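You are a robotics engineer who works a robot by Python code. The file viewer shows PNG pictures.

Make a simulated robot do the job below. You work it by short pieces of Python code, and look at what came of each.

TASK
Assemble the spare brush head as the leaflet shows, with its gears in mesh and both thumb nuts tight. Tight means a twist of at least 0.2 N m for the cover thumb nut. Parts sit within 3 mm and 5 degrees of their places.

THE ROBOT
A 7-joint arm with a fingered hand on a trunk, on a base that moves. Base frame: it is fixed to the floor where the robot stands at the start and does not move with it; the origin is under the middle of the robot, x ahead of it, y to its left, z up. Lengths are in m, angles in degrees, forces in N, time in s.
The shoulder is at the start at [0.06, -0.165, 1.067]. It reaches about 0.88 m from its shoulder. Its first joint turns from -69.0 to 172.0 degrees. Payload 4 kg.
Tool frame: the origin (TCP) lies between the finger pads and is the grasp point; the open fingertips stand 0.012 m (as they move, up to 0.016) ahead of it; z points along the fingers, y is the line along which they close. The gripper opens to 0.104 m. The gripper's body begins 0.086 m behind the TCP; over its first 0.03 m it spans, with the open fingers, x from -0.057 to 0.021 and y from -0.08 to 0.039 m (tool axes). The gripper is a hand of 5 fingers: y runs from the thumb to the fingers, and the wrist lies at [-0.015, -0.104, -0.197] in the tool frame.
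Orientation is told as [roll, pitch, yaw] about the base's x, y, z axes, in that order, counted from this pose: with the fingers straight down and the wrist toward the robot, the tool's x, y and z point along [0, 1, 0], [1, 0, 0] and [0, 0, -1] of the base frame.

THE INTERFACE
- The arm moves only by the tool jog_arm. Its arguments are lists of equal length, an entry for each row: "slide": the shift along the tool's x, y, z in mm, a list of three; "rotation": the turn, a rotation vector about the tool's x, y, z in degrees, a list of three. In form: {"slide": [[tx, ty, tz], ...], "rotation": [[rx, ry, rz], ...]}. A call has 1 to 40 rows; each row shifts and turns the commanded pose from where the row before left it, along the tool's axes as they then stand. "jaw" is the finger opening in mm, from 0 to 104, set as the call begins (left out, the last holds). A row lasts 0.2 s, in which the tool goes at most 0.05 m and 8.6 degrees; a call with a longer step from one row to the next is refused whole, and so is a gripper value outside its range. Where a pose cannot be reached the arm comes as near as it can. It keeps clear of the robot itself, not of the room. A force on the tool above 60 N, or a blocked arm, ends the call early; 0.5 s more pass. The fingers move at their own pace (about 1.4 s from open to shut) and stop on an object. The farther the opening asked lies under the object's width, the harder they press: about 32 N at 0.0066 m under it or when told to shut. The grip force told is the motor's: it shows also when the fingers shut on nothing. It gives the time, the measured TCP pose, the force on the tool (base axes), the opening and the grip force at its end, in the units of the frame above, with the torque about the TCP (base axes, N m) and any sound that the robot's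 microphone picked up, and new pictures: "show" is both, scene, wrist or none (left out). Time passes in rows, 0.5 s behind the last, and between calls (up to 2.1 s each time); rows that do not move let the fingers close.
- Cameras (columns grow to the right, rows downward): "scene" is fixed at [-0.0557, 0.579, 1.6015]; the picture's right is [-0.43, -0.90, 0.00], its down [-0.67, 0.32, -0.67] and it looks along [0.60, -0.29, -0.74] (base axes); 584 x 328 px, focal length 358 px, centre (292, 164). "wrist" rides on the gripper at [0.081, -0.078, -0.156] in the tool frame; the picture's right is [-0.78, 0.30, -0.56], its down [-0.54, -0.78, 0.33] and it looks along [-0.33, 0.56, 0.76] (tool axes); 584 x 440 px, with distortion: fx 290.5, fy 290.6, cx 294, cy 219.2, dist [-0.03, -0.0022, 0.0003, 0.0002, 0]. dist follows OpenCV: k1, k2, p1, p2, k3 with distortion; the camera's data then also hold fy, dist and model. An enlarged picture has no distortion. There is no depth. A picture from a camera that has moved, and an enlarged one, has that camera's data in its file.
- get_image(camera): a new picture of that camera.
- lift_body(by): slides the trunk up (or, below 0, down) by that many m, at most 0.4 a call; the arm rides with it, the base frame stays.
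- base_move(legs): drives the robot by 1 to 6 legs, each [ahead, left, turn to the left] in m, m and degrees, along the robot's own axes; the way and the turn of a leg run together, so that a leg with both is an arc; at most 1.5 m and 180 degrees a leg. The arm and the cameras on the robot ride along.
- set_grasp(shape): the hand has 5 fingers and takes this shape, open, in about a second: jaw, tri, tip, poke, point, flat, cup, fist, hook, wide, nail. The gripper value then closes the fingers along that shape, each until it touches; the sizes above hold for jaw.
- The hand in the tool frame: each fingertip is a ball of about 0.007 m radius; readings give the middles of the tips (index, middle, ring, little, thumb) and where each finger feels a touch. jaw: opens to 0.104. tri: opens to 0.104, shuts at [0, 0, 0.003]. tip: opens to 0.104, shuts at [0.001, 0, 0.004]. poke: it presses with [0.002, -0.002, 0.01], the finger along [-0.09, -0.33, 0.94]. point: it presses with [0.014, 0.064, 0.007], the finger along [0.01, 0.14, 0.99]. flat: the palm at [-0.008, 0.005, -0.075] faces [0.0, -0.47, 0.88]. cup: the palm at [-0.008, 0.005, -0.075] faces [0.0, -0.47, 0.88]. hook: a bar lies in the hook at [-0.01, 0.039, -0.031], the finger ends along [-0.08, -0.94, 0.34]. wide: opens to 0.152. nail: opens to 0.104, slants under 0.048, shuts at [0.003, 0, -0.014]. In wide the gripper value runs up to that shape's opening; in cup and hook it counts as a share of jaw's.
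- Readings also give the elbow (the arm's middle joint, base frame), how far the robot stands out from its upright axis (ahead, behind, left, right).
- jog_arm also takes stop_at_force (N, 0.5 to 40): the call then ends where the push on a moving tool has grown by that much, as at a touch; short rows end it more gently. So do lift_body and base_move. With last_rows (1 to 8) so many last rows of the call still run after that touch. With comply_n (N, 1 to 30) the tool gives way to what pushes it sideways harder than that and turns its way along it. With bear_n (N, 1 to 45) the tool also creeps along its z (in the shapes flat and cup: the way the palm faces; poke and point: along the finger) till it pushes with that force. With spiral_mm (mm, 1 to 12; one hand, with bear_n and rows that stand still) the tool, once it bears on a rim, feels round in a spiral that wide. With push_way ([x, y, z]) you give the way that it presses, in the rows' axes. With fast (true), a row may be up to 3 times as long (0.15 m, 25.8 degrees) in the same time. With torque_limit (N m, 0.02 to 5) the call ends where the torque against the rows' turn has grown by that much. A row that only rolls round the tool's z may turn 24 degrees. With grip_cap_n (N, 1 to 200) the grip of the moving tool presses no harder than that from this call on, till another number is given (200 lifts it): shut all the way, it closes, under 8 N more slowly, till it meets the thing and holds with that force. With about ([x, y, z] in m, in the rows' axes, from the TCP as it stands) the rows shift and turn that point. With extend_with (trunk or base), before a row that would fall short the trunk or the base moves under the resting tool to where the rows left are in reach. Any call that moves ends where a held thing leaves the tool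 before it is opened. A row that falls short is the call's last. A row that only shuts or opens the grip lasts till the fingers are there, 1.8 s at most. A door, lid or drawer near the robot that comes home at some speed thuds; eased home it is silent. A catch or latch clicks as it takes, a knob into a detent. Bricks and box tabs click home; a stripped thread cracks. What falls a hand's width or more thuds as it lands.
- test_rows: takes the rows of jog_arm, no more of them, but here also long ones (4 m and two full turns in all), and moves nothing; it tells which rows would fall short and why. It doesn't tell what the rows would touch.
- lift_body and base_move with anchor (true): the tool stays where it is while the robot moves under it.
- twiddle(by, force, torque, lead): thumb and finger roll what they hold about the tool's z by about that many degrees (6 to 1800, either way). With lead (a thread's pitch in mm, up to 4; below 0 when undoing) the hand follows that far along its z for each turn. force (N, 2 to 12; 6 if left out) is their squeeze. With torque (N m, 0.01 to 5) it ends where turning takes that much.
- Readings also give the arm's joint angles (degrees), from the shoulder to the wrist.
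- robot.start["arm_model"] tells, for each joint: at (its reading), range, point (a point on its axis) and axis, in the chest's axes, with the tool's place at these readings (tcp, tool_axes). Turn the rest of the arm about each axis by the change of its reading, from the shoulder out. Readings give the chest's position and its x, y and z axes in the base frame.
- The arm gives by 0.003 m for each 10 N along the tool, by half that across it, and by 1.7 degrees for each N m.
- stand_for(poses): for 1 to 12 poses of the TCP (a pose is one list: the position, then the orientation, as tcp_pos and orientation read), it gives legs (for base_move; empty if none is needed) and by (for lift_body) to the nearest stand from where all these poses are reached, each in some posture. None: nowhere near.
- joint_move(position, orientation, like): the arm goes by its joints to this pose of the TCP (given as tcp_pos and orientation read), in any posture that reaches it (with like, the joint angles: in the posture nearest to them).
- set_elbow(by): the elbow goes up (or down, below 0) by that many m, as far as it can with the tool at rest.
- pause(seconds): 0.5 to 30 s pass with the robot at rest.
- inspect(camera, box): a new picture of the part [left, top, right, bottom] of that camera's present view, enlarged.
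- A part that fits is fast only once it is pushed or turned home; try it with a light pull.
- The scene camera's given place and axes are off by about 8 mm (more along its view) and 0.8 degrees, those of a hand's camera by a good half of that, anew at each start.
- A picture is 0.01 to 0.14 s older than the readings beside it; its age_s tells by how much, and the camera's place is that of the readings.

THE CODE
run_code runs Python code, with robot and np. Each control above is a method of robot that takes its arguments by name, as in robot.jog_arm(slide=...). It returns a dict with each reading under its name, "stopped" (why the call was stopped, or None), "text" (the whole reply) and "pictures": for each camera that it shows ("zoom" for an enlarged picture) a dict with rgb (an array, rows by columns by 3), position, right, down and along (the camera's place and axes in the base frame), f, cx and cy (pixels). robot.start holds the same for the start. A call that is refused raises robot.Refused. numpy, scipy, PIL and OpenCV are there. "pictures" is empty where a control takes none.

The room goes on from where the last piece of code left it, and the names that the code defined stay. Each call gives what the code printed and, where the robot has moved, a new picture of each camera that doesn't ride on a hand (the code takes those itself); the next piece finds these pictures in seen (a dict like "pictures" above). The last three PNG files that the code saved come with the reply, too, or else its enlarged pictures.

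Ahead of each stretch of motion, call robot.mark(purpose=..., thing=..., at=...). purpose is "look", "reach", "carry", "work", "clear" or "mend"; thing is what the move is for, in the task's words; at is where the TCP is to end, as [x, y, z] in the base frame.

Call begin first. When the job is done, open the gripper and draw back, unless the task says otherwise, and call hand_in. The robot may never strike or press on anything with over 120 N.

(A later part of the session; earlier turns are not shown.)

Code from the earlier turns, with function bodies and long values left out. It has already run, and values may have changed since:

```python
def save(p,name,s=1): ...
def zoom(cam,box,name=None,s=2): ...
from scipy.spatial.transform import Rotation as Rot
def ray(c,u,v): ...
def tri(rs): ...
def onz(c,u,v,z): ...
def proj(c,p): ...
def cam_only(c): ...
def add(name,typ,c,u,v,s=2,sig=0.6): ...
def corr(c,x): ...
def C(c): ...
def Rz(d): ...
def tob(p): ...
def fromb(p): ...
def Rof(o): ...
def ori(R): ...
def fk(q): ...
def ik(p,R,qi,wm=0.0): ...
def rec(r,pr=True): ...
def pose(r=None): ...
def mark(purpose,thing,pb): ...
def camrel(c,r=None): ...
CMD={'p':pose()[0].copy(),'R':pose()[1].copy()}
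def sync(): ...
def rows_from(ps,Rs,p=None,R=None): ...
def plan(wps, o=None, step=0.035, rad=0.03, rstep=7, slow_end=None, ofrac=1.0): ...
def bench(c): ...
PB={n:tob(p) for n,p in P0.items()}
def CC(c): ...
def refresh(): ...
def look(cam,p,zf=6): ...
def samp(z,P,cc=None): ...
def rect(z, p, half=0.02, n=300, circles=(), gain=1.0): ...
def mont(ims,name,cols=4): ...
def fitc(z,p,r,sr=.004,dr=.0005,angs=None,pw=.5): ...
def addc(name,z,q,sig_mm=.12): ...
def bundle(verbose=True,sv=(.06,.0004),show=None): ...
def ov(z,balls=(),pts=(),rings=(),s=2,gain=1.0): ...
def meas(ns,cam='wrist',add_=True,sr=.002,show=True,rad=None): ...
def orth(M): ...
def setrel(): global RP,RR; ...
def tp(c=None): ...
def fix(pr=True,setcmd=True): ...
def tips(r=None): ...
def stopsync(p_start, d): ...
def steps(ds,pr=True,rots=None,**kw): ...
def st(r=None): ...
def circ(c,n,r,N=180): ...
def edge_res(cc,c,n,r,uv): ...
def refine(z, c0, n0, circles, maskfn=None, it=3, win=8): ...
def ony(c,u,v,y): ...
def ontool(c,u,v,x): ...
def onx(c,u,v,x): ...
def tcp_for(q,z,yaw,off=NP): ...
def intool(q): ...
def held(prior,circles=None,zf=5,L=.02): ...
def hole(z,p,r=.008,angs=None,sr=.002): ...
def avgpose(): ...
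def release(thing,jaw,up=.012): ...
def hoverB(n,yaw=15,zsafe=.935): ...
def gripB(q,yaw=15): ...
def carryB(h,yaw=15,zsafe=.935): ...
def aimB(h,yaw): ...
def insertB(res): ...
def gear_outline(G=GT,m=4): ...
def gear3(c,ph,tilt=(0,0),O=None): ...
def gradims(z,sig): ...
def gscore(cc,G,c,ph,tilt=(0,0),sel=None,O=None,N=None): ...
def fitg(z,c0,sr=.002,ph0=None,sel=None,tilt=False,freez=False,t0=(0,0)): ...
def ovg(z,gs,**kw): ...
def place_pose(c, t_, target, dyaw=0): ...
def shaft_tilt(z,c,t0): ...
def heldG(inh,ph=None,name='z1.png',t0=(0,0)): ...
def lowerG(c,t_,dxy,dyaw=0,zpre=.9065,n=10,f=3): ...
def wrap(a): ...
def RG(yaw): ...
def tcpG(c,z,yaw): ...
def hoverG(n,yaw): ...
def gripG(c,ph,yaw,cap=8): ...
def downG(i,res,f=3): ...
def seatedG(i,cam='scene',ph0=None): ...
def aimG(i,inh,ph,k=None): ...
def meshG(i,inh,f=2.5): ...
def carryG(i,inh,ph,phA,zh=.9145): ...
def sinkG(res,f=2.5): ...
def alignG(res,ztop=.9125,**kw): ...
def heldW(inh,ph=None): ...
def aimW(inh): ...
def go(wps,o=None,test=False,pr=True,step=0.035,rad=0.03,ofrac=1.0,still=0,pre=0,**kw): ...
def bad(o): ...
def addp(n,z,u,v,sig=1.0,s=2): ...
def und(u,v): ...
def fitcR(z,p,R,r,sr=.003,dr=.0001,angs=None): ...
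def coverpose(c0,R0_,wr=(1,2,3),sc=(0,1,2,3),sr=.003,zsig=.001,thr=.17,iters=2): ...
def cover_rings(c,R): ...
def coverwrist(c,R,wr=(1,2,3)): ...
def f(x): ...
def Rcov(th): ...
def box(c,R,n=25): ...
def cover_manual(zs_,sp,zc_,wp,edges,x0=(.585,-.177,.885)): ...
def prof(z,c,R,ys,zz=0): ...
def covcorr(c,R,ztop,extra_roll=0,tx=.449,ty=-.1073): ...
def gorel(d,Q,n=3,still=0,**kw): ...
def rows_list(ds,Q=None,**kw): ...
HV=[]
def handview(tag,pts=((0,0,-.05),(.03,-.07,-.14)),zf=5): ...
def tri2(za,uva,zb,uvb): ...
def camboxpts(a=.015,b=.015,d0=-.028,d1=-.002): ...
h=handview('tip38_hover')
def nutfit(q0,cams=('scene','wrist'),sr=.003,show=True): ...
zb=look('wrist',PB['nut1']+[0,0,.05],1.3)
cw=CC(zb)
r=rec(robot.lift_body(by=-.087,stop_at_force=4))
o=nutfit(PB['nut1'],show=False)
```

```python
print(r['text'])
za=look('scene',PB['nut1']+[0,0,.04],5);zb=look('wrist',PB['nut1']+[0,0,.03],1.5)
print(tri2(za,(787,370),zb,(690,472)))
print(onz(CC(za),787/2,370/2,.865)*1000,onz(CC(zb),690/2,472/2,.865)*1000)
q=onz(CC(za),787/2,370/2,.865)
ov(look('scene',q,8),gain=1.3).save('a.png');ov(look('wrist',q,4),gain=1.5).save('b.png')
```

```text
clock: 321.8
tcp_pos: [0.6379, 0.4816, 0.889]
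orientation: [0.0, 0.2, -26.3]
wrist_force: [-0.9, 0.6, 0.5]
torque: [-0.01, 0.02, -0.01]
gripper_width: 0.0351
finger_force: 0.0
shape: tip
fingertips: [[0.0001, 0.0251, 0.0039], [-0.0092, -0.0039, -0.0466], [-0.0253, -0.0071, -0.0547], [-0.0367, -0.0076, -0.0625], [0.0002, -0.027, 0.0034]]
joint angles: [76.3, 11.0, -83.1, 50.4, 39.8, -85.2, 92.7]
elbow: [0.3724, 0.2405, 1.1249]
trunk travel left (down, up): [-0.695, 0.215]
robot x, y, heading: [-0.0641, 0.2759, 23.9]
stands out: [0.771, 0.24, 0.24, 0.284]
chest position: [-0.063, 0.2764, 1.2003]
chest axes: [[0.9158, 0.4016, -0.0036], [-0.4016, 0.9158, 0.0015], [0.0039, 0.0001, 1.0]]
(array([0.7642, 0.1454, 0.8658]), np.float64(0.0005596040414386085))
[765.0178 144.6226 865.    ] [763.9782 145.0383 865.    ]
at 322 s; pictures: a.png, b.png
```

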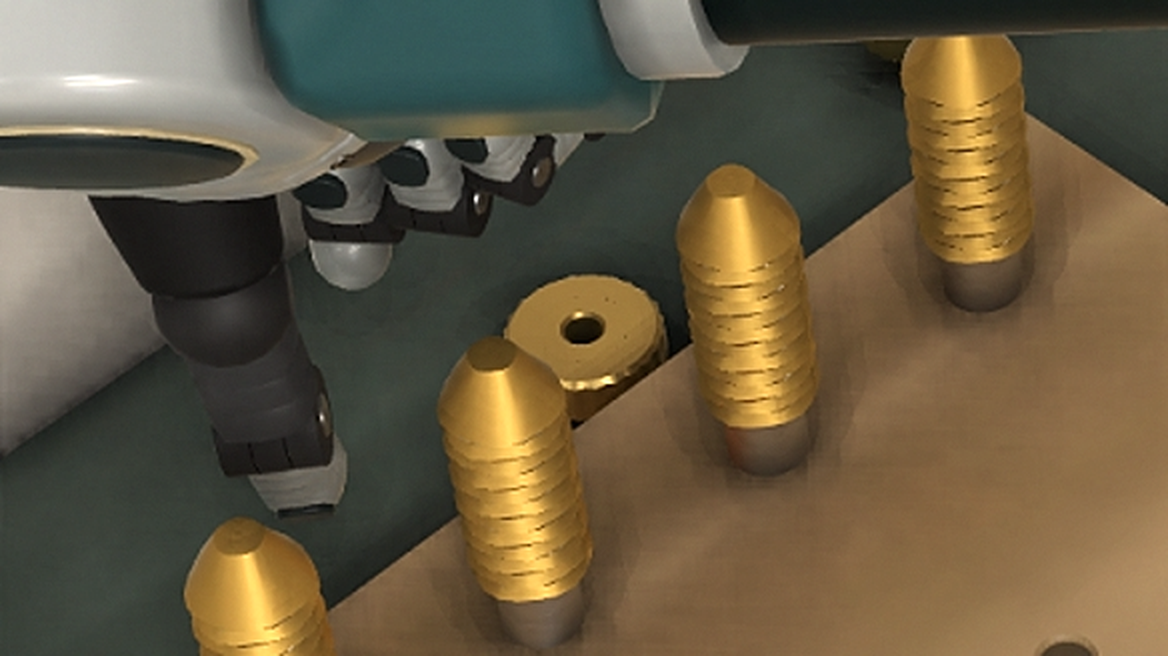

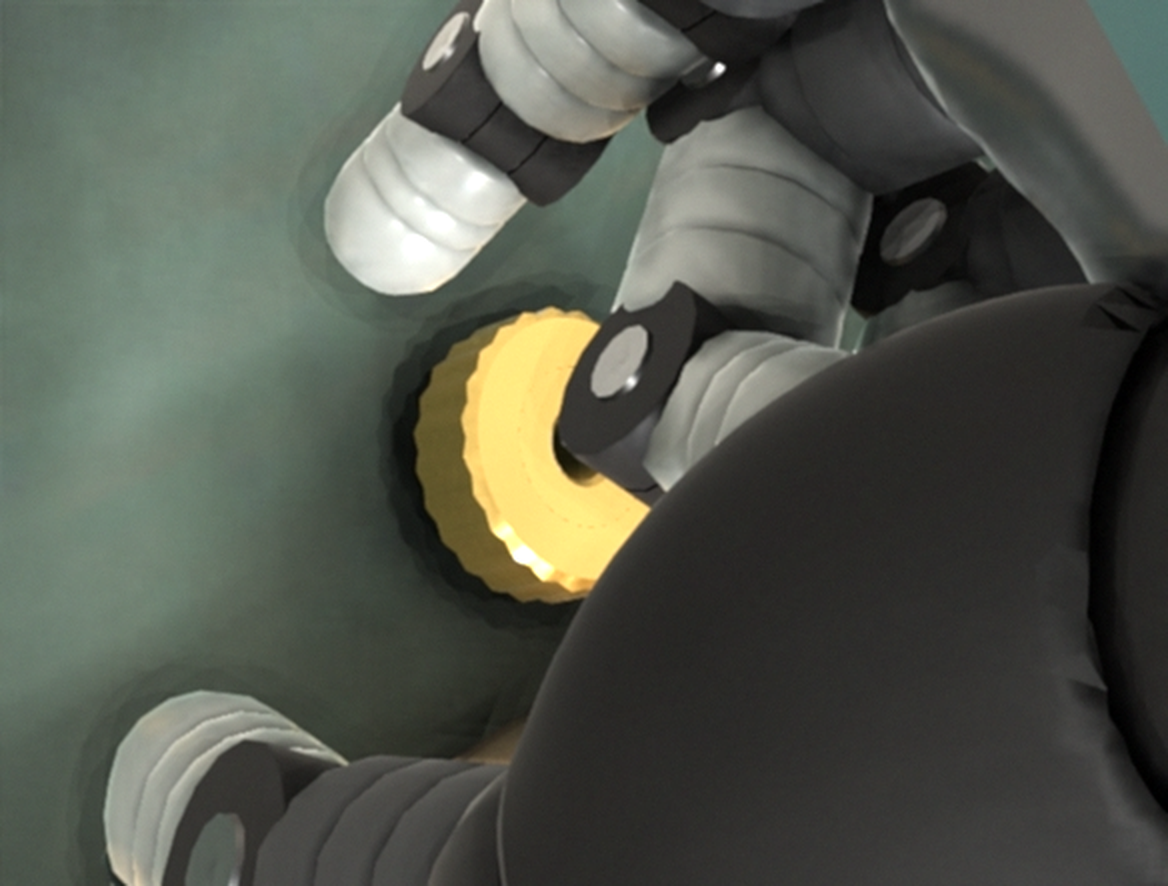

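```python
h=handview('tip38_low',pts=((0,-.01,-.03),(.03,-.07,-.14)),zf=6);pT,RT=h['tp']
ov(h['z'][0],gain=1.6).save('a.png');zw=look('wrist',pT+RT@[0,-.01,-.04],2.2);ov(zw,gain=2.0).save('b.png')
h2=HV[2];ov(h2['z'][0],gain=1.6).save('c.png')
for n in('br1','br2','br3','br4','br5'):
    z=look('scene',PB[n],6);q,r_,s_=fitc(z,PB[n],.0038,sr=.002,dr=.0004);print(n,np.round(q*1000,1),round(r_*1000,1),round(s_,2))
```

```text
br1 [711.1 303.4 941.4] 3.9 0.2
br2 [711.1 251.8 941.4] 3.9 0.21
br3 [711.1 200.4 941.4] 3.9 0.25
br4 [711.1 148.9 941.4] 3.9 0.22
br5 [711.   98.4 941.4] 3.5 0.07
at 322 s; pictures: a.png, b.png, c.png
```

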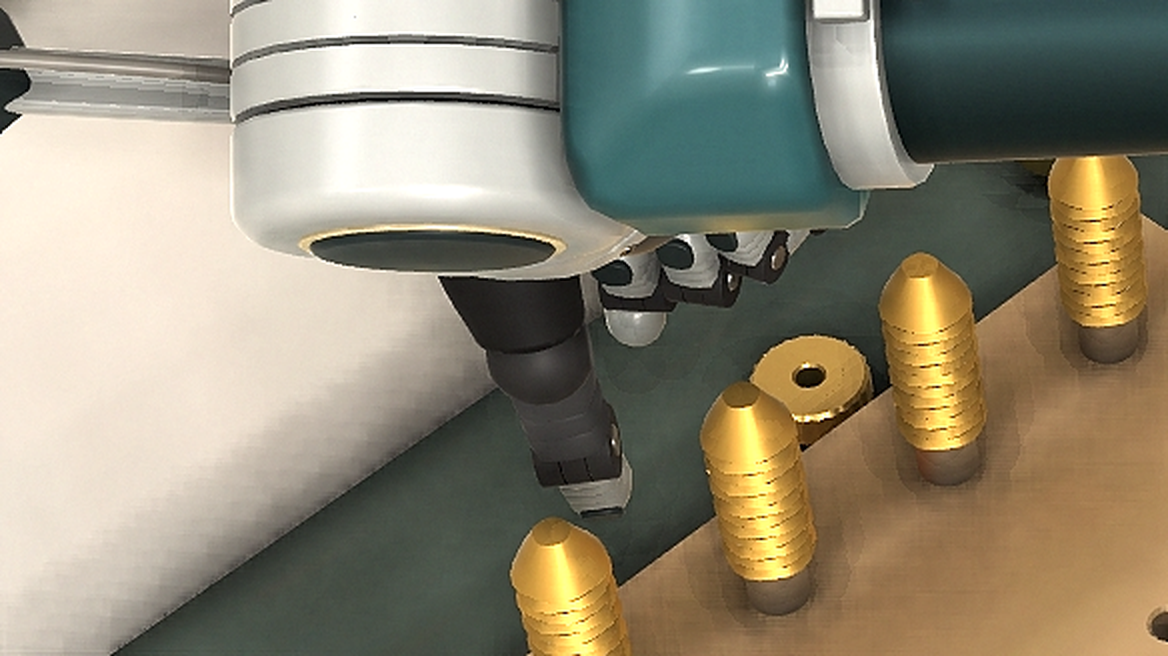

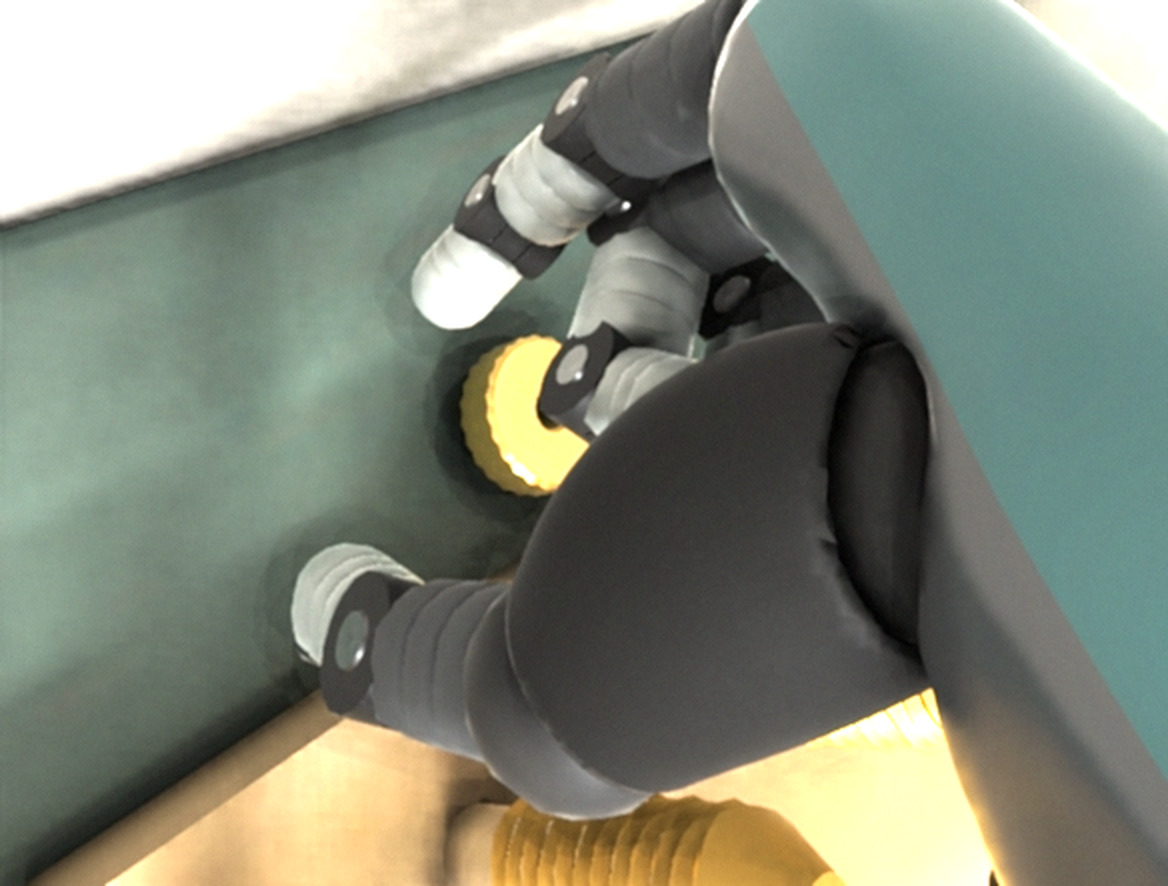

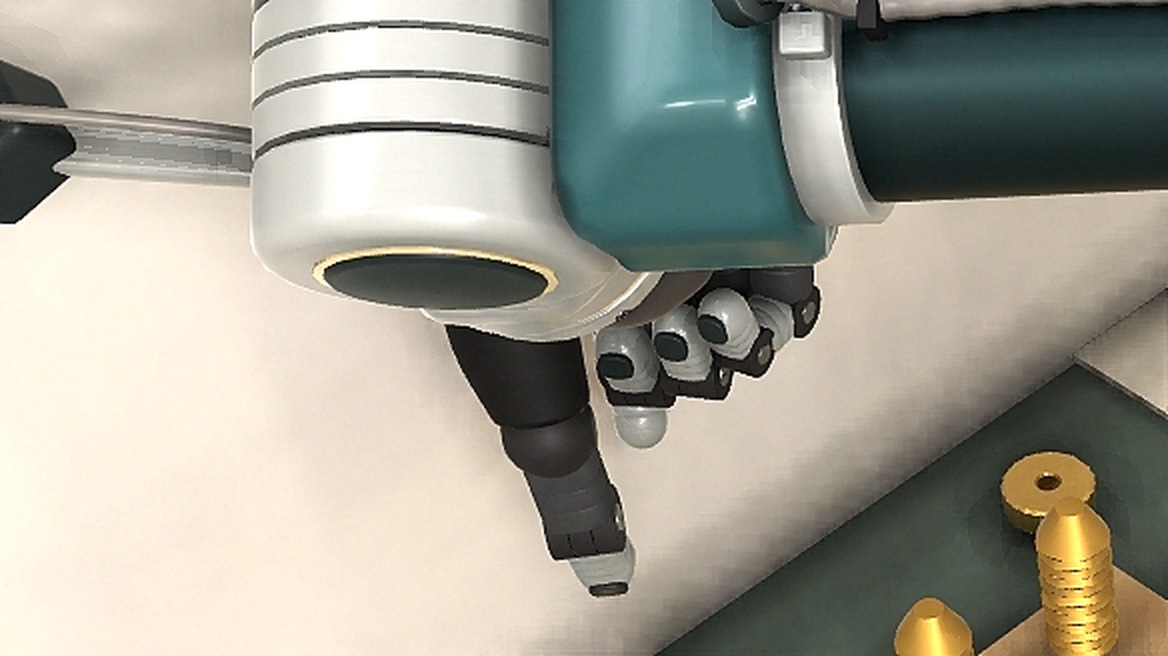

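```python
def tl(q,hh=h):return np.round(hh['tp'][1].T@(q-hh['tp'][0])*1000,1)
q,e=tri2(h['z'][0],(539,353),zw,(570,715));print('tMCP',tl(q),e,105/2/CC(zw)['f']*np.linalg.norm(q-CC(zw)['position']),52/2/CC(h['z'][0])['f']*np.linalg.norm(q-CC(h['z'][0])['position']))
q,e=tri2(h['z'][0],(597,480),zw,(350,600));print('ttip',tl(q),e)
q,e=tri2(h['z'][0],(635,316),zw,(455,285));print('itip',tl(q),e)
def onplane(z,uv,hh,ax,val):
    o,d=ray(CC(z),uv[0]/2,uv[1]/2);o=hh['tp'][1].T@(o-hh['tp'][0]);d=hh['tp'][1].T@d;return np.round((o+d*(val-o[ax])/d[ax])*1000,1)
for x in(.007,.009):print('tIP cap+',onplane(zw,(352,640),h,0,x))
for x in(-.007,-.009):print('tIP cap-',onplane(h['z'][0],(615,440),h,0,x))
for x in(-.044,-.048,-.052):print('lDIP cap',onplane(h2['z'][0],(765,355),h2,0,x),'lPIP cap',onplane(h2['z'][0],(811,310),h2,0,x-.004))
MOD={'tt':((.2,-27,3.4),7.5),'t1':((0,-30,-5),8),'tIP':((0,-35,-17),10),'t2':((0,-40,-32),10),'tMCP':((-1,-45,-46),12.3),'th1':((-1,-43,-62),17),'th2':((-2,-41,-78),20),'th3':((-3,-40,-92),20),
 'it':((0,25,3.9),7),'iDIP':((1,31,-9),8.5),'iPIP':((2,38,-33),9.5),'lt':((-36.7,-7.6,-62.5),7.5),'lDIP':((-40,0,-49),8.5),'lPIP':((-45,21,-46),9.5),'lMCP':((-47,22,-72),10),'rt':((-25.3,-7.1,-54.7),7.5),'rDIP':((-26,5,-38),8.5)}
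def balls(hh):return [(hh['tp'][0]+hh['tp'][1]@(np.array(c)/1000),r_/1000) for c,r_ in MOD.values()]
ov(h2['z'][0],balls=balls(h2),gain=1.6).save('a.png');ov(zw,balls=balls(h),gain=2).save('b.png');ov(HV[0]['z'][0],balls=balls(HV[0]),gain=1.8).save('c.png')
```

```text
tMCP [  1.5 -41.6 -52.6] 0.0018152704805988941 0.010981155894842639 0.011402111838807289
ttip [ -0.2 -26.9   2.6] 0.00047842528869272715
itip [-0.4 24.5  2.8] 9.985338652053821e-05
tIP cap+ [  7.  -35.8 -15.4]
tIP cap+ [  9.  -36.8 -19.1]
tIP cap- [ -7.  -29.4 -13.4]
tIP cap- [ -9.  -35.4 -19.9]
lDIP cap [-44.   -0.5 -42.3] lPIP cap [-48.   37.2 -24.9]
lDIP cap [-48.  -15.6 -55.5] lPIP cap [-52.   20.9 -38.8]
lDIP cap [-52.  -30.7 -68.7] lPIP cap [-56.    4.6 -52.7]
at 322 s; pictures: a.png, b.png, c.png
```

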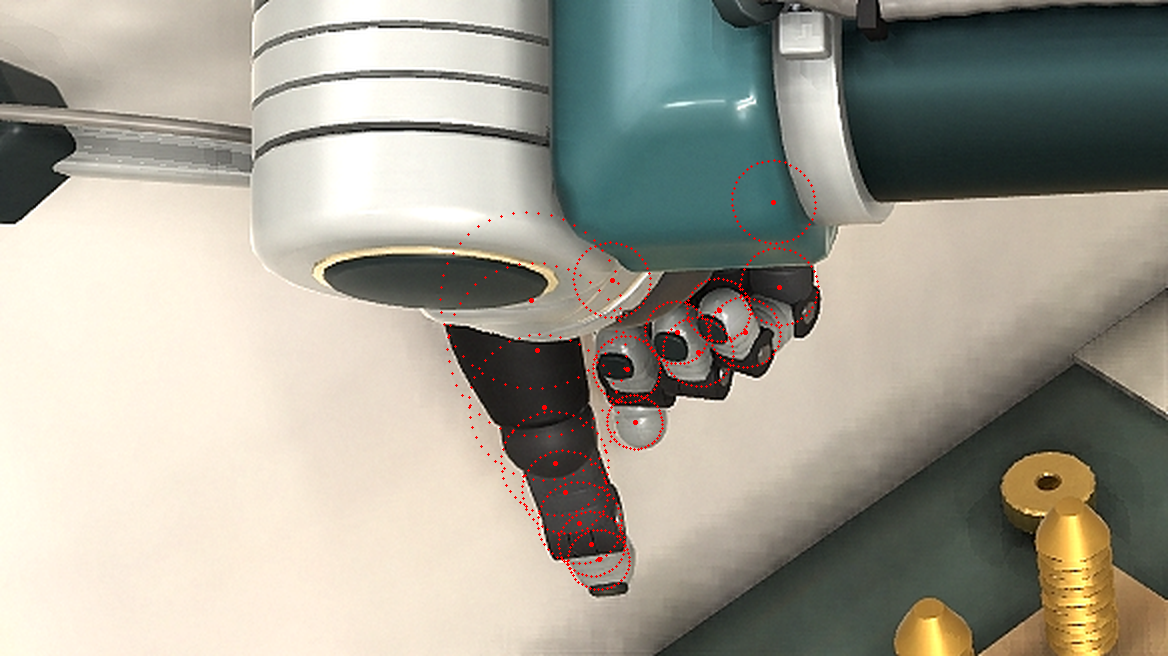

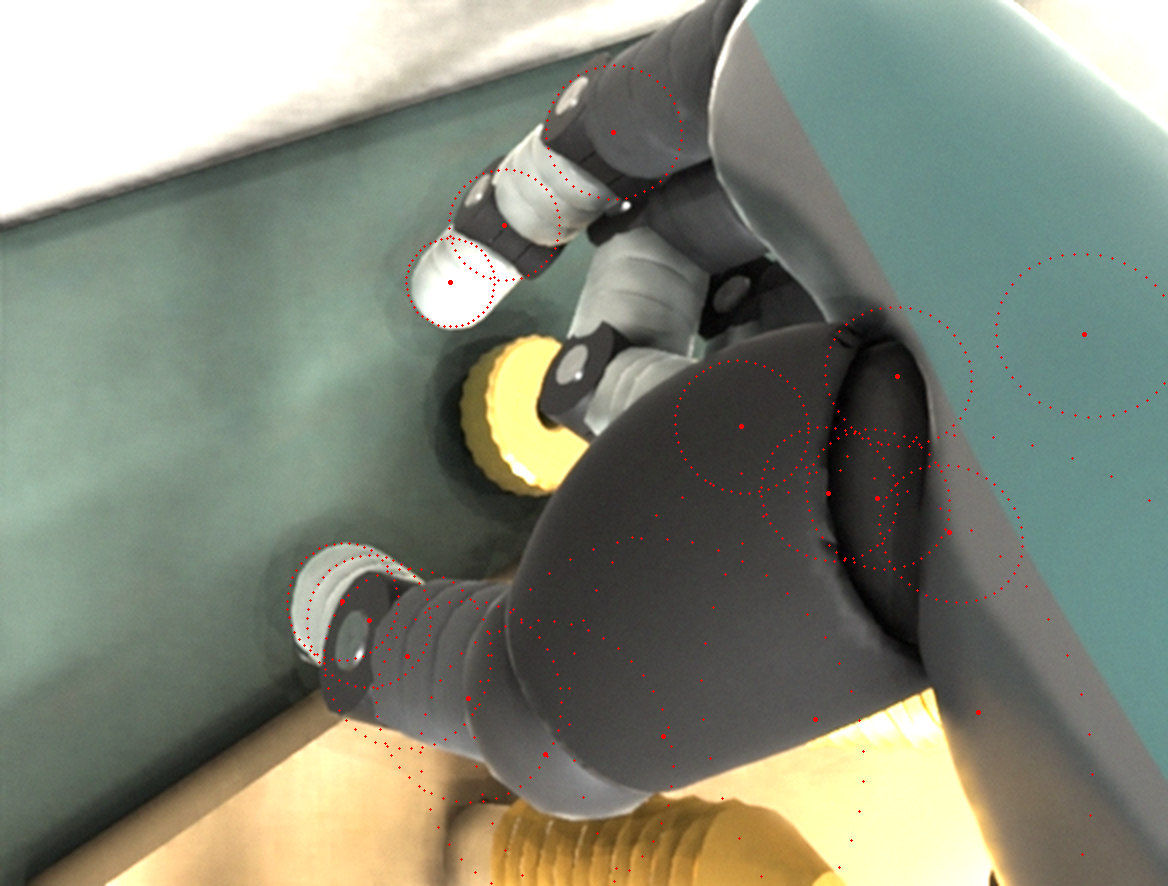

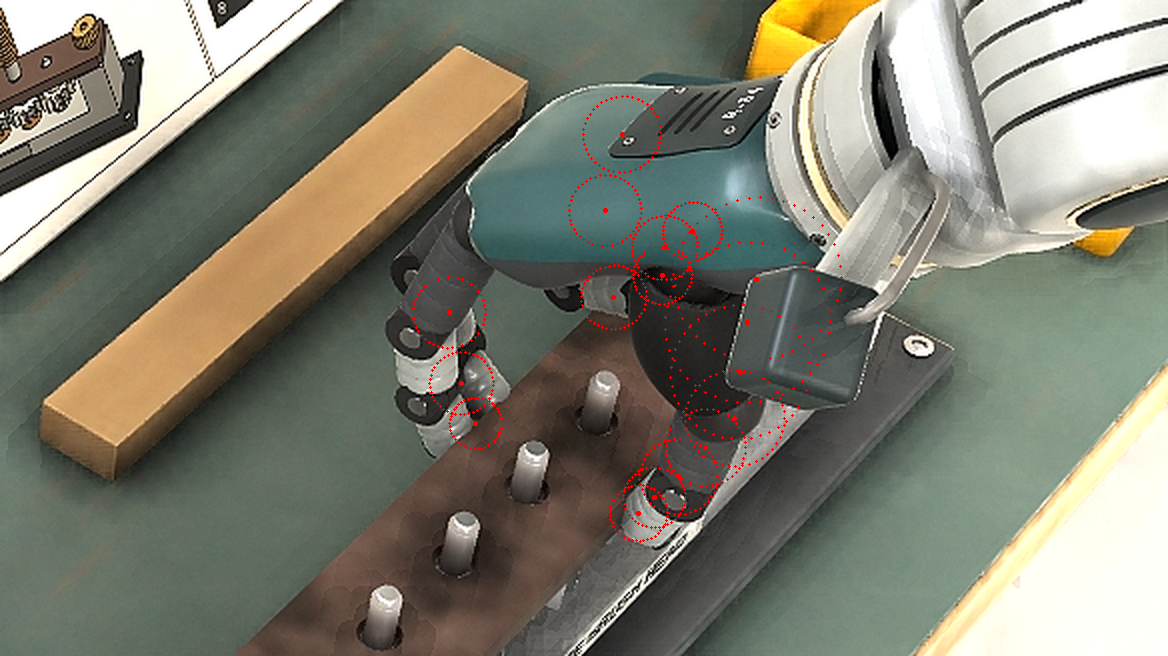

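```python
PB['nut1']=np.array([.7645,.1448,.8651])
def Rn(yaw,lean=0):  # lean about the closing axis, top toward the wall
    Rb=Rof([0,0,yaw]);return Rot.from_rotvec(Rb[:,1]*np.radians(-lean)).as_matrix()@Rb
Rt_=Rn(-61,2);print('top of hand goes',np.round(Rt_@[0,0,-.175]*1000,1),np.round(ori(Rt_),2))
if (Rt_@[0,0,-1])[0]<0:
    def Rn(yaw,lean=0):
        Rb=Rof([0,0,yaw]);return Rot.from_rotvec(Rb[:,1]*np.radians(lean)).as_matrix()@Rb
    Rt_=Rn(-61,2);print('top of hand goes',np.round(Rt_@[0,0,-.175]*1000,1),np.round(ori(Rt_),2))
tgt=PB['nut1']+Rt_@[.002,.0009,0];tgt[2]=.885
print(go([tgt,tgt-[0,0,.022]],o=list(ori(Rt_)),test=True,step=.015,rad=.002,ofrac=.6))
mark('reach','thumb nut',PB['nut1']+[0,0,-.001])
r=go([(CMD['p']+tgt)/2+[.002,0,.003],tgt],o=list(ori(Rt_)),step=.015,jaw=33)
print(r['joint angles'],r['fingertips'])
fix(setcmd=False)
o=nutfit(PB['nut1'],cams=('wrist',),show=True)
print('nut in tool',intool(o['wrist']))
ov(look('scene',PB['nut1']+[0,0,.04],6),gain=1.3).save('a.png');ov(look('wrist',PB['nut1']+[0,0,.02],2),gain=1.3).save('b.png')
```

```text
top of hand goes [  5.3   3.  174.9] [ -2.   0. -61.]
every row is in reach
fingertips at the last pose, as now bent (base frame): [[0.668, 0.42, 0.859], [0.64, 0.432, 0.91], [0.627, 0.422, 0.919], [0.619, 0.413, 0.926], [0.626, 0.452, 0.86]]
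t323.4 p [765.5 145.3 884.5] o [ -1.7  -0.1 -61.1] F [ 0.   0.8 -0.1] T [-0.02 -0.02  0.01] w 0.0312 ff 0.0 stop:  {}
[75.7, 12.6, -81.8, 48.3, 39.4, -91.1, 98.0] [[-0.0002, 0.0231, 0.0036], [-0.0092, -0.0039, -0.0466], [-0.0253, -0.0071, -0.0547], [-0.0362, -0.0082, -0.0624], [0.0004, -0.0245, 0.0023]]
true [766.84 145.93 885.74] [ -1.84  -0.18 -61.2 ] -cmd [0.16 0.94 0.74]
wrist [764.9  145.16 865.1 ] 3.91 0.32
nut in tool [-1.41 -0.34 20.7 ]
at 323 s; pictures: scene, m.png, a.png, b.png
```

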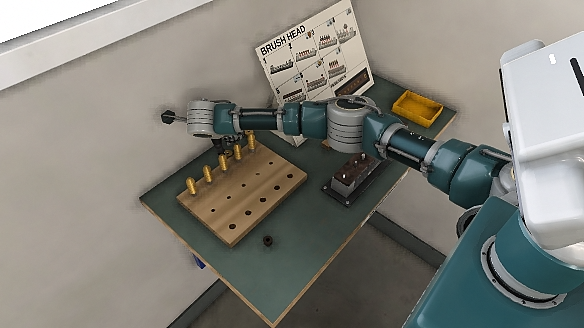

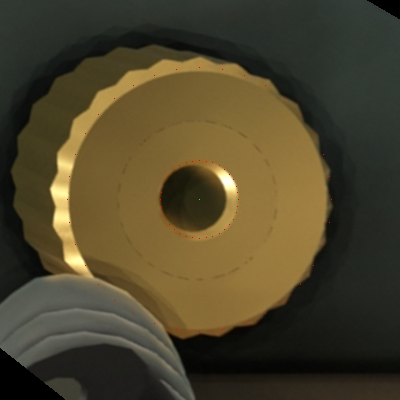

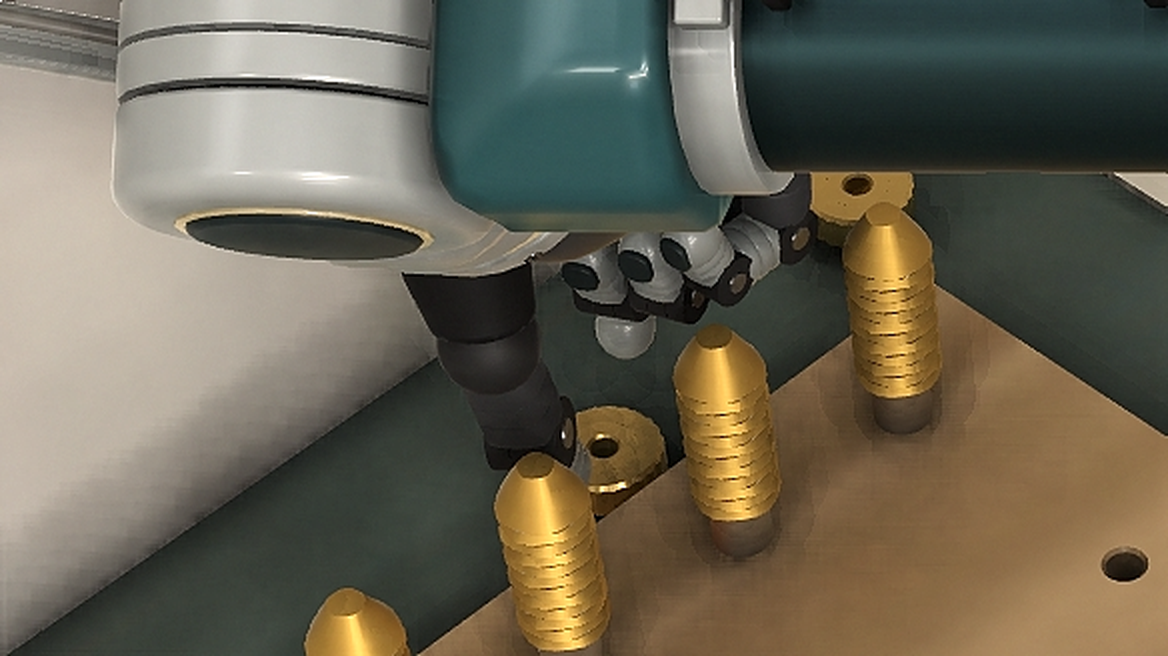

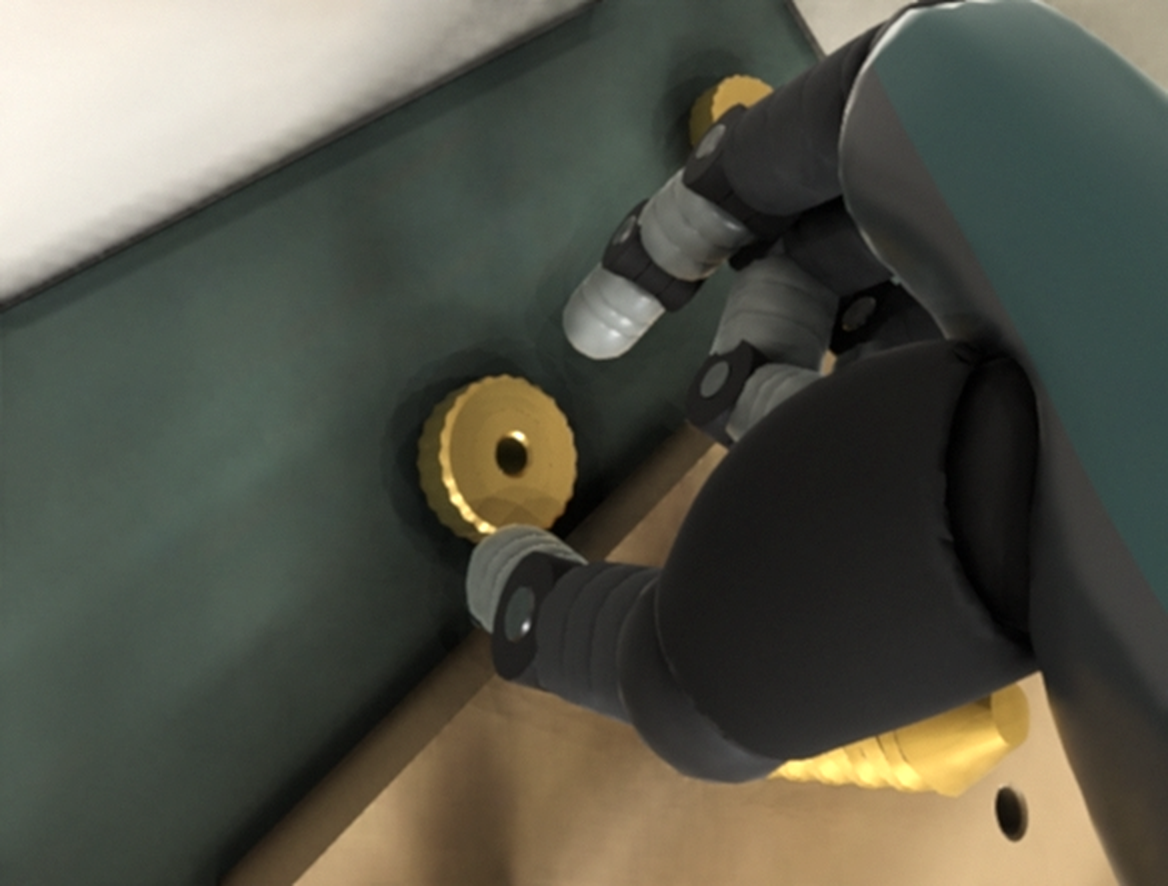

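```python
ex=np.array([.876,.482,0])
ds=[[0,0,-.003]]*4+[list(np.array([0,0,-.003])-ex*.0006)]*3
r=rows_list(ds,stop_at_force=2)
fix(setcmd=False);print(r['fingertips'])
o=nutfit(PB['nut1'],cams=('wrist',),show=True)
print('nut in tool',intool(o['wrist']))
ov(look('scene',PB['nut1']+[0,0,.04],6),gain=1.3).save('a.png');ov(look('wrist',PB['nut1']+[0,0,.01],2.5),gain=1.3).save('b.png')
```

```text
t326.0 p [765.4 143.8 864.3] o [ -1.7  -0.1 -61.1] F [ 0.3  0.4 -0.7] T [0.02 0.01 0.01] w 0.0312 ff 0.0 stop:  {}
true [765.76 143.39 863.76] [ -1.89  -0.21 -61.17] -cmd [ 0.65 -0.73 -0.24]
[[-0.0002, 0.0231, 0.0036], [-0.0092, -0.0039, -0.0466], [-0.0253, -0.0071, -0.0547], [-0.0362, -0.0082, -0.0624], [0.0004, -0.0245, 0.0023]]
wrist [765.22 144.38 865.1 ] 3.93 0.39
nut in tool [-0.04 -1.13 -1.34]
at 326 s; pictures: scene, m.png, a.png, b.png
```

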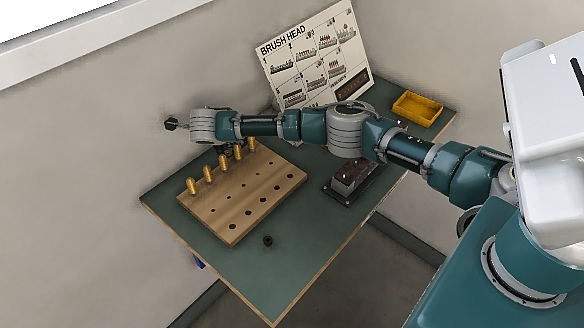

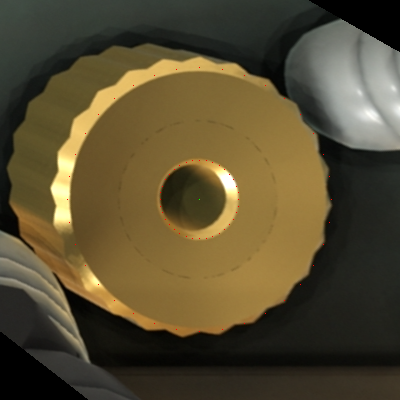

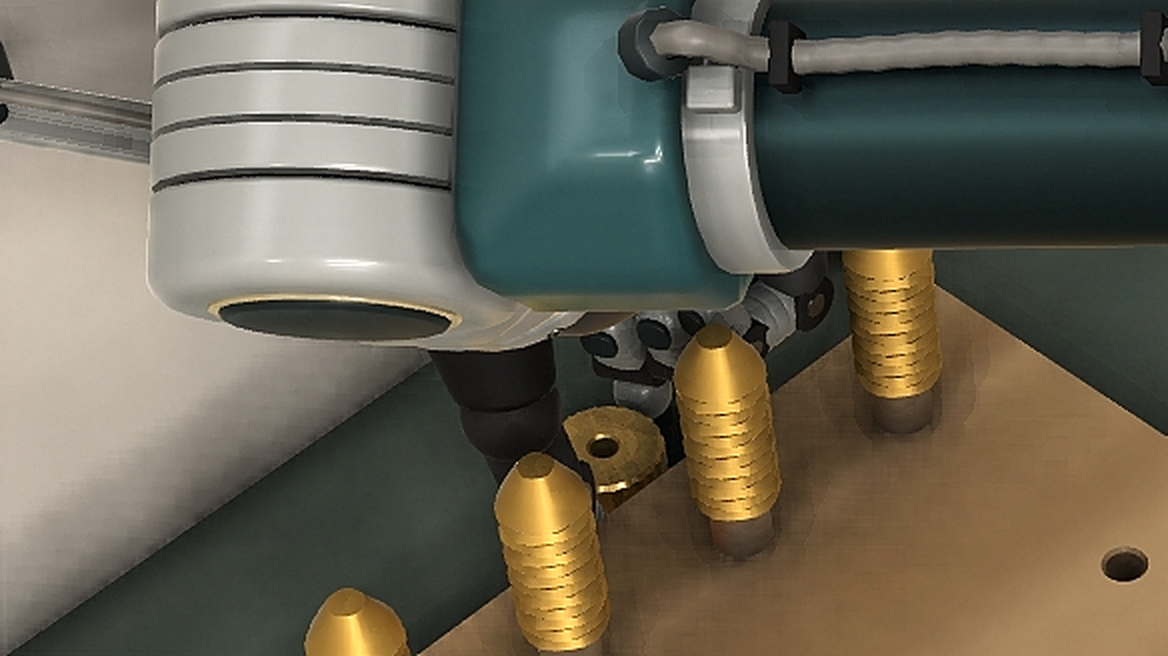

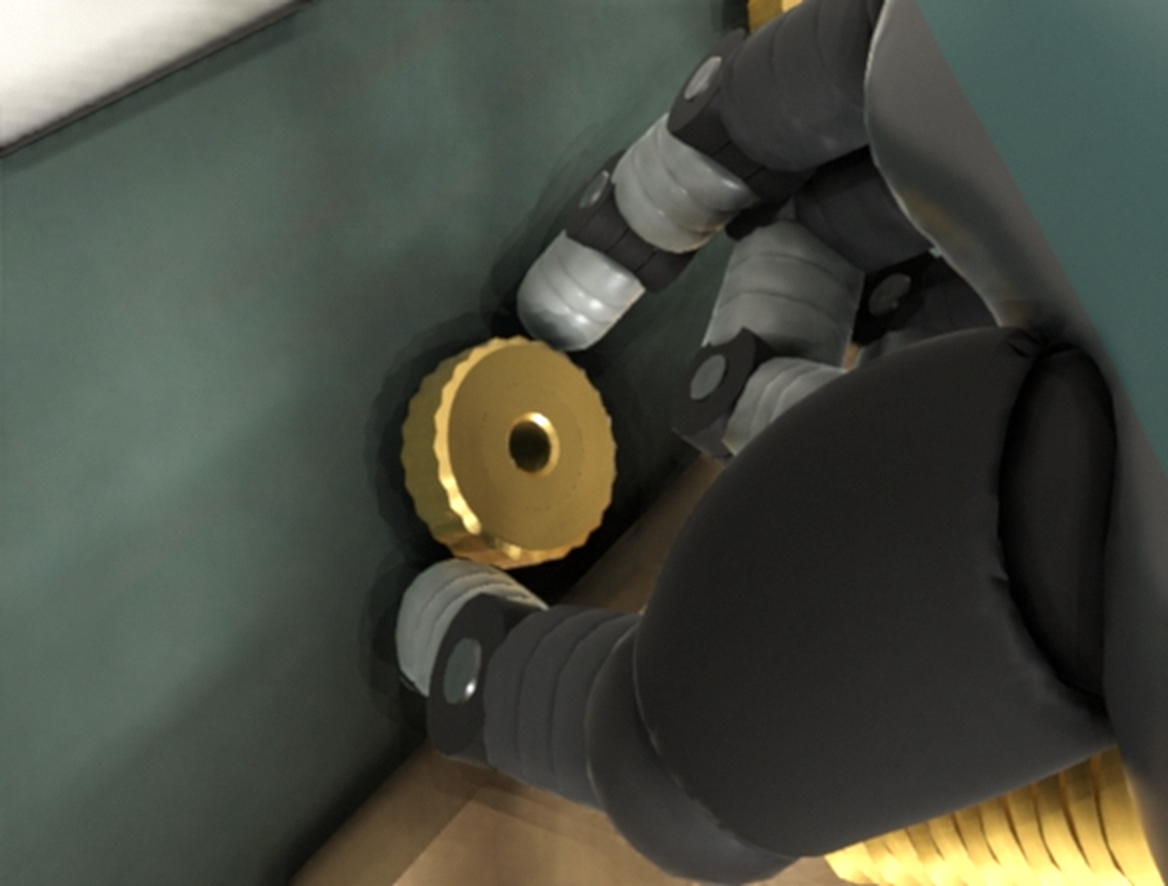

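```python
r=rec(robot.jog_arm(slide=[[0,0,0]],rotation=[[0,0,0]],jaw=0,grip_cap_n=6));print(r['fingertips'])
fix(setcmd=False)
o=nutfit(PB['nut1'],cams=('wrist',),show=True)
print('nut in tool',intool(o['wrist']))
ov(look('wrist',PB['nut1']+[0,0,.0],3.5),gain=1.3).save('b.png')
```

```text
t326.9 p [765.6 143.7 864.5] o [ -1.7  -0.1 -61.1] F [ 0.2  0.2 -0.2] T [-0.01  0.04  0.02] w 0.0206 ff 5.4 stop:  {'mean force': [-0.12, -0.24, 0.1], 'touch': [[-0.0002, 0.0114, 0.0037], None, None, None, [-0.0008, -0.0153, 0.0029]]}
[[0.0003, 0.0166, 0.004], [-0.0085, -0.0029, -0.0503], [-0.0253, -0.0071, -0.0582], [-0.036, -0.0077, -0.0636], [-0.0004, -0.0203, 0.0021]]
true [765.9  143.39 864.02] [ -1.88  -0.2  -61.16] -cmd [ 0.79 -0.73  0.02]
wrist [765.48 144.7  865.1 ] 3.95 0.38
nut in tool [ 0.23 -1.34 -1.09]
at 327 s; pictures: scene, m.png, b.png
```

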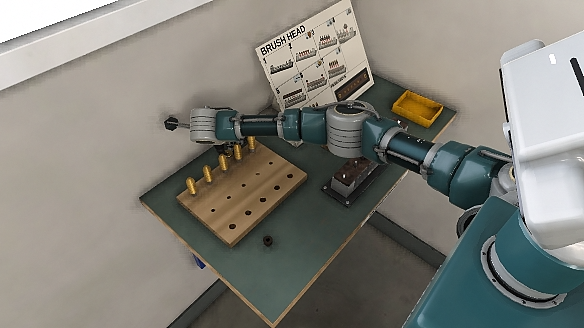

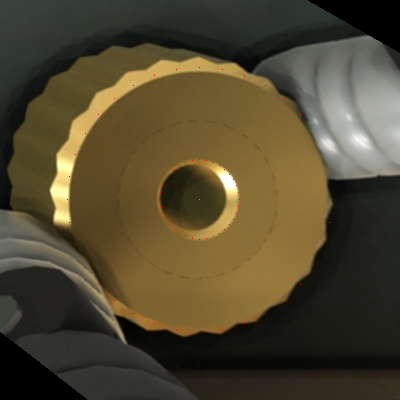

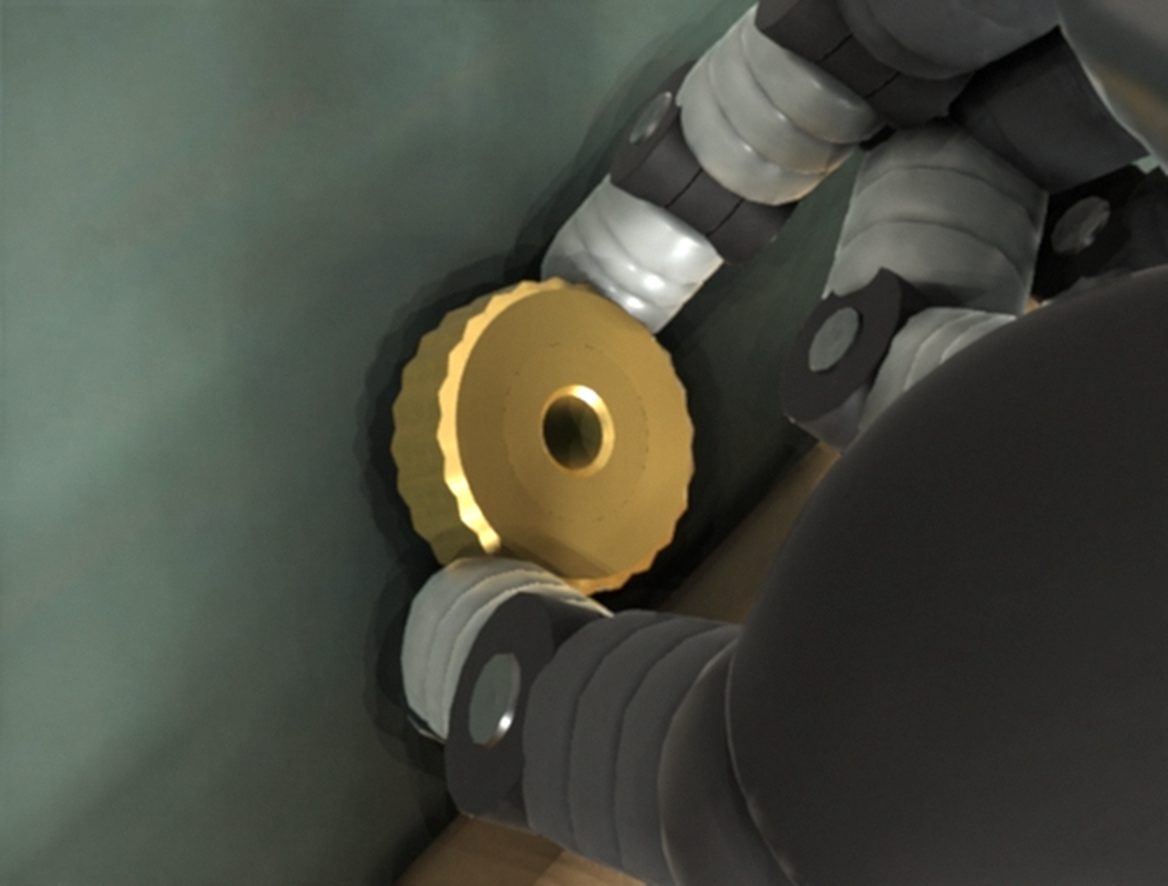

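```python
STL=np.array([.449,.0294,.918]);STR=np.array([.449,-.2445,.918])
mark('carry','thumb nut',STL+[0,0,.014])
r=rows_list([[.0005,0,.003],[.0008,0,.006],[.0008,0,.008],[.0005,0,.008]])
if r['gripper_width']>.015 and not r['stopped']:
    r=rec(robot.lift_body(by=.087))
fix(setcmd=False);CMD['p'],CMD['R']=avgpose();print(r['fingertips'])
pT,RT=tp();q0=pT+RT@[.0002,-.0013,-.0011]
zw=look('wrist',q0,4);ov(zw,rings=[(q0,.004),(q0,.008),(q0,.013)],gain=1.3).save('a.png')
ov(look('scene',q0,6),rings=[(q0,.004),(q0,.013)],gain=1.3).save('b.png')
```

```text
t328.3 p [767.7 143.2 888.6] o [ -1.7  -0.1 -61.1] F [-0.2 -1.1  0.4] T [ 0.01 -0.02 -0.05] w 0.0189 ff 6.1 stop:  {'touch': [[0.0002, 0.0117, 0.0038], None, None, None, [0.0009, -0.0145, 0.0023]]}
t329.9 p [767.8 144.1 975.2] o [ -1.8  -0.1 -61.1] F [-0.2 -0.4 -0.1] T [-0.01 -0.02 -0.01] w 0.0189 ff 6.2 stop:  {'touch': [[0.0002, 0.0116, 0.0035], None, None, None, [-0.0002, -0.0151, 0.0026]]}
true [769.15 143.55 975.35] [ -1.96  -0.2  -61.13] -cmd [ 1.45 -0.57 86.35]
[[-0.0007, 0.0166, 0.0047], [-0.0082, -0.0034, -0.0594], [-0.0248, -0.0047, -0.0654], [-0.0365, -0.0051, -0.071], [-0.0009, -0.0196, 0.0027]]
at 330 s; pictures: scene, a.png, b.png
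```

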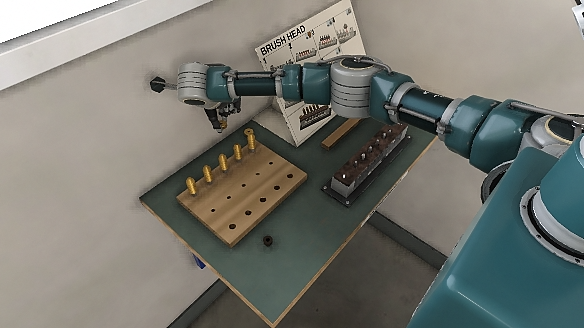

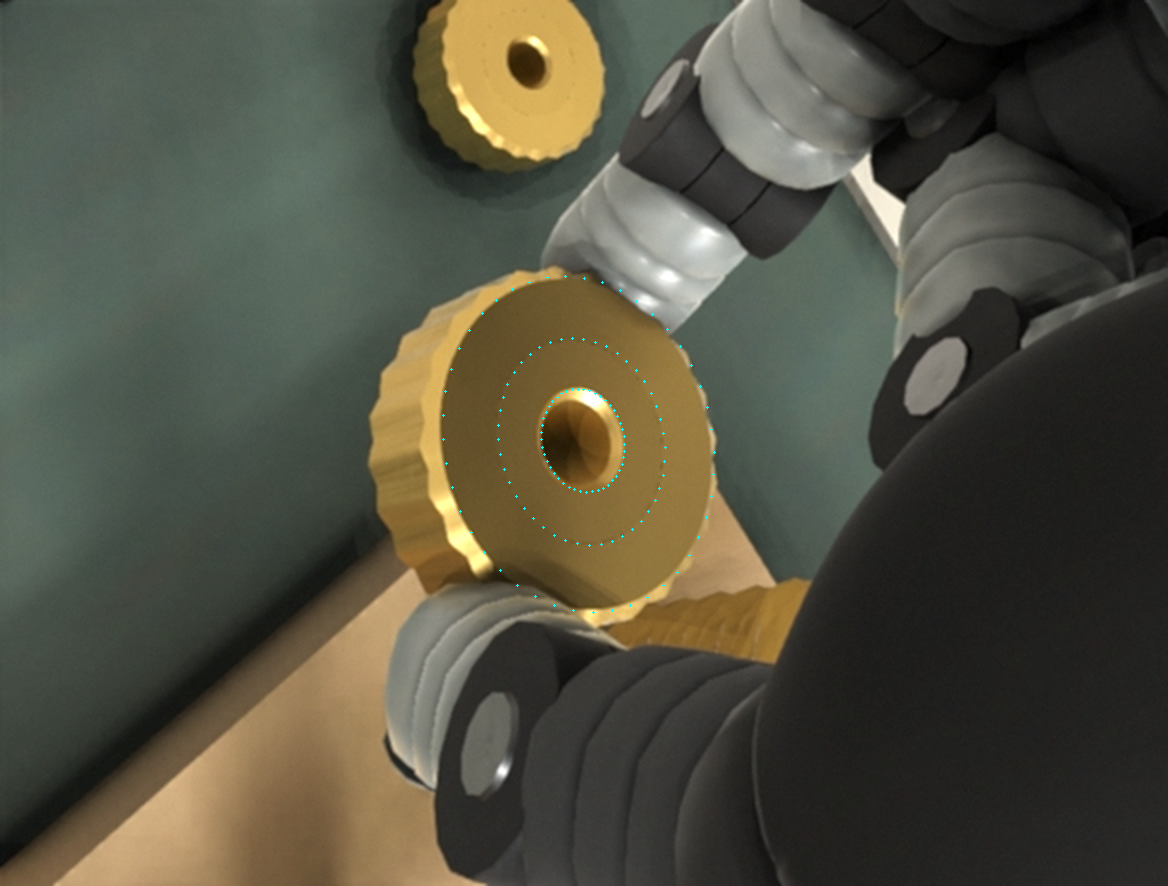

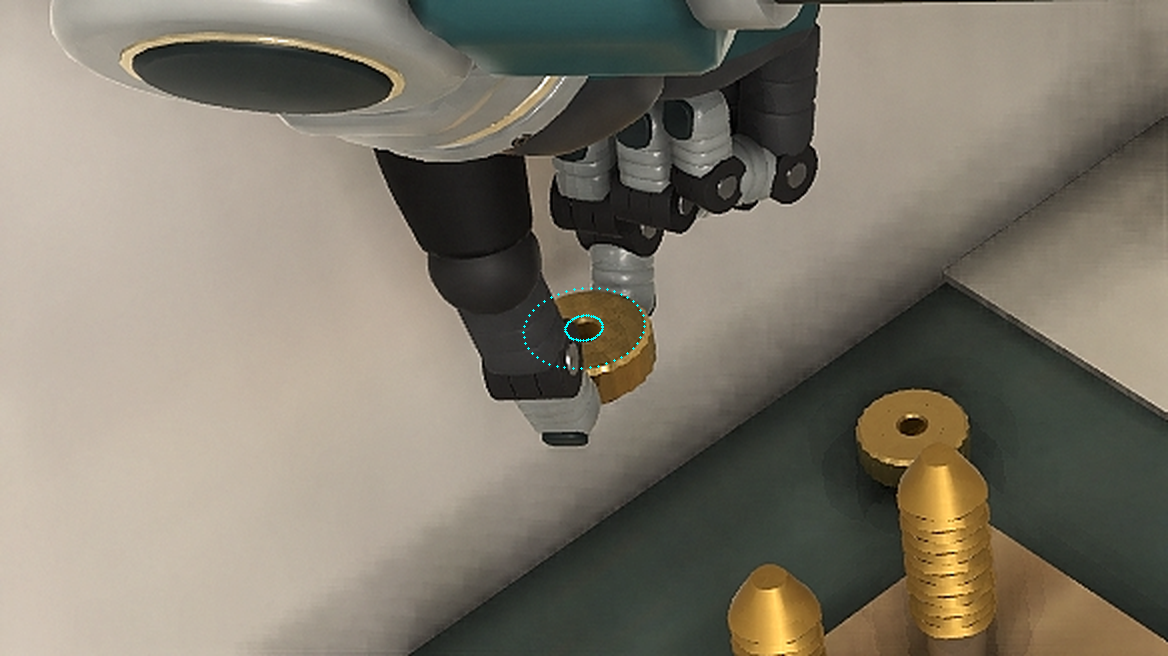

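```python
zs=look('scene',STL,6);ov(zs,rings=[(STL,.0022),(STL-[0,0,.0076],.0048)],gain=1.2).save('c.png')
tgt=np.array([.4503,.0294,.955])
r=go([[.66,.11,.980],[.50,.04,.975],tgt],o=[0,0,10],ofrac=.9,step=.04)
print(r['joint angles'],r['text'].split('joints allow')[1][:60])
fix(setcmd=False)
pT,RT=tp();q0=pT+RT@[.0002,-.0013,-.0011]
zw=look('wrist',(q0+STL)/2,3.5);ov(zw,rings=[(q0,.004),(q0,.013),(STL,.0022),(STL-[0,0,.0076],.0048)],gain=1.2).save('a.png')
zs=look('scene',(q0+STL)/2,6);ov(zs,rings=[(q0,.004),(q0,.013),(STL,.0022)],gain=1.3).save('b.png')
```

```text
t333.7 p [449.3  29.2 954.7] o [0.6 0.  9.8] F [ 0.4  0.  -0.1] T [ 0.    0.01 -0.02] w 0.0188 ff 6.1 stop:  {'touch': [[0.0003, 0.0121, 0.0041], None, None, None, [-0.0003, -0.015, 0.0031]]}
[61.9, 86.7, -90.9, 133.6, 34.8, -46.0, 59.6]  a turn about the tool's z of: [110.0, -20.0]
trunk travel l
true [448.68  29.53 954.95] [ 0.56 -0.    9.77] -cmd [-1.62  0.13 -0.05]
at 334 s; pictures: scene, c.png, a.png, b.png
```

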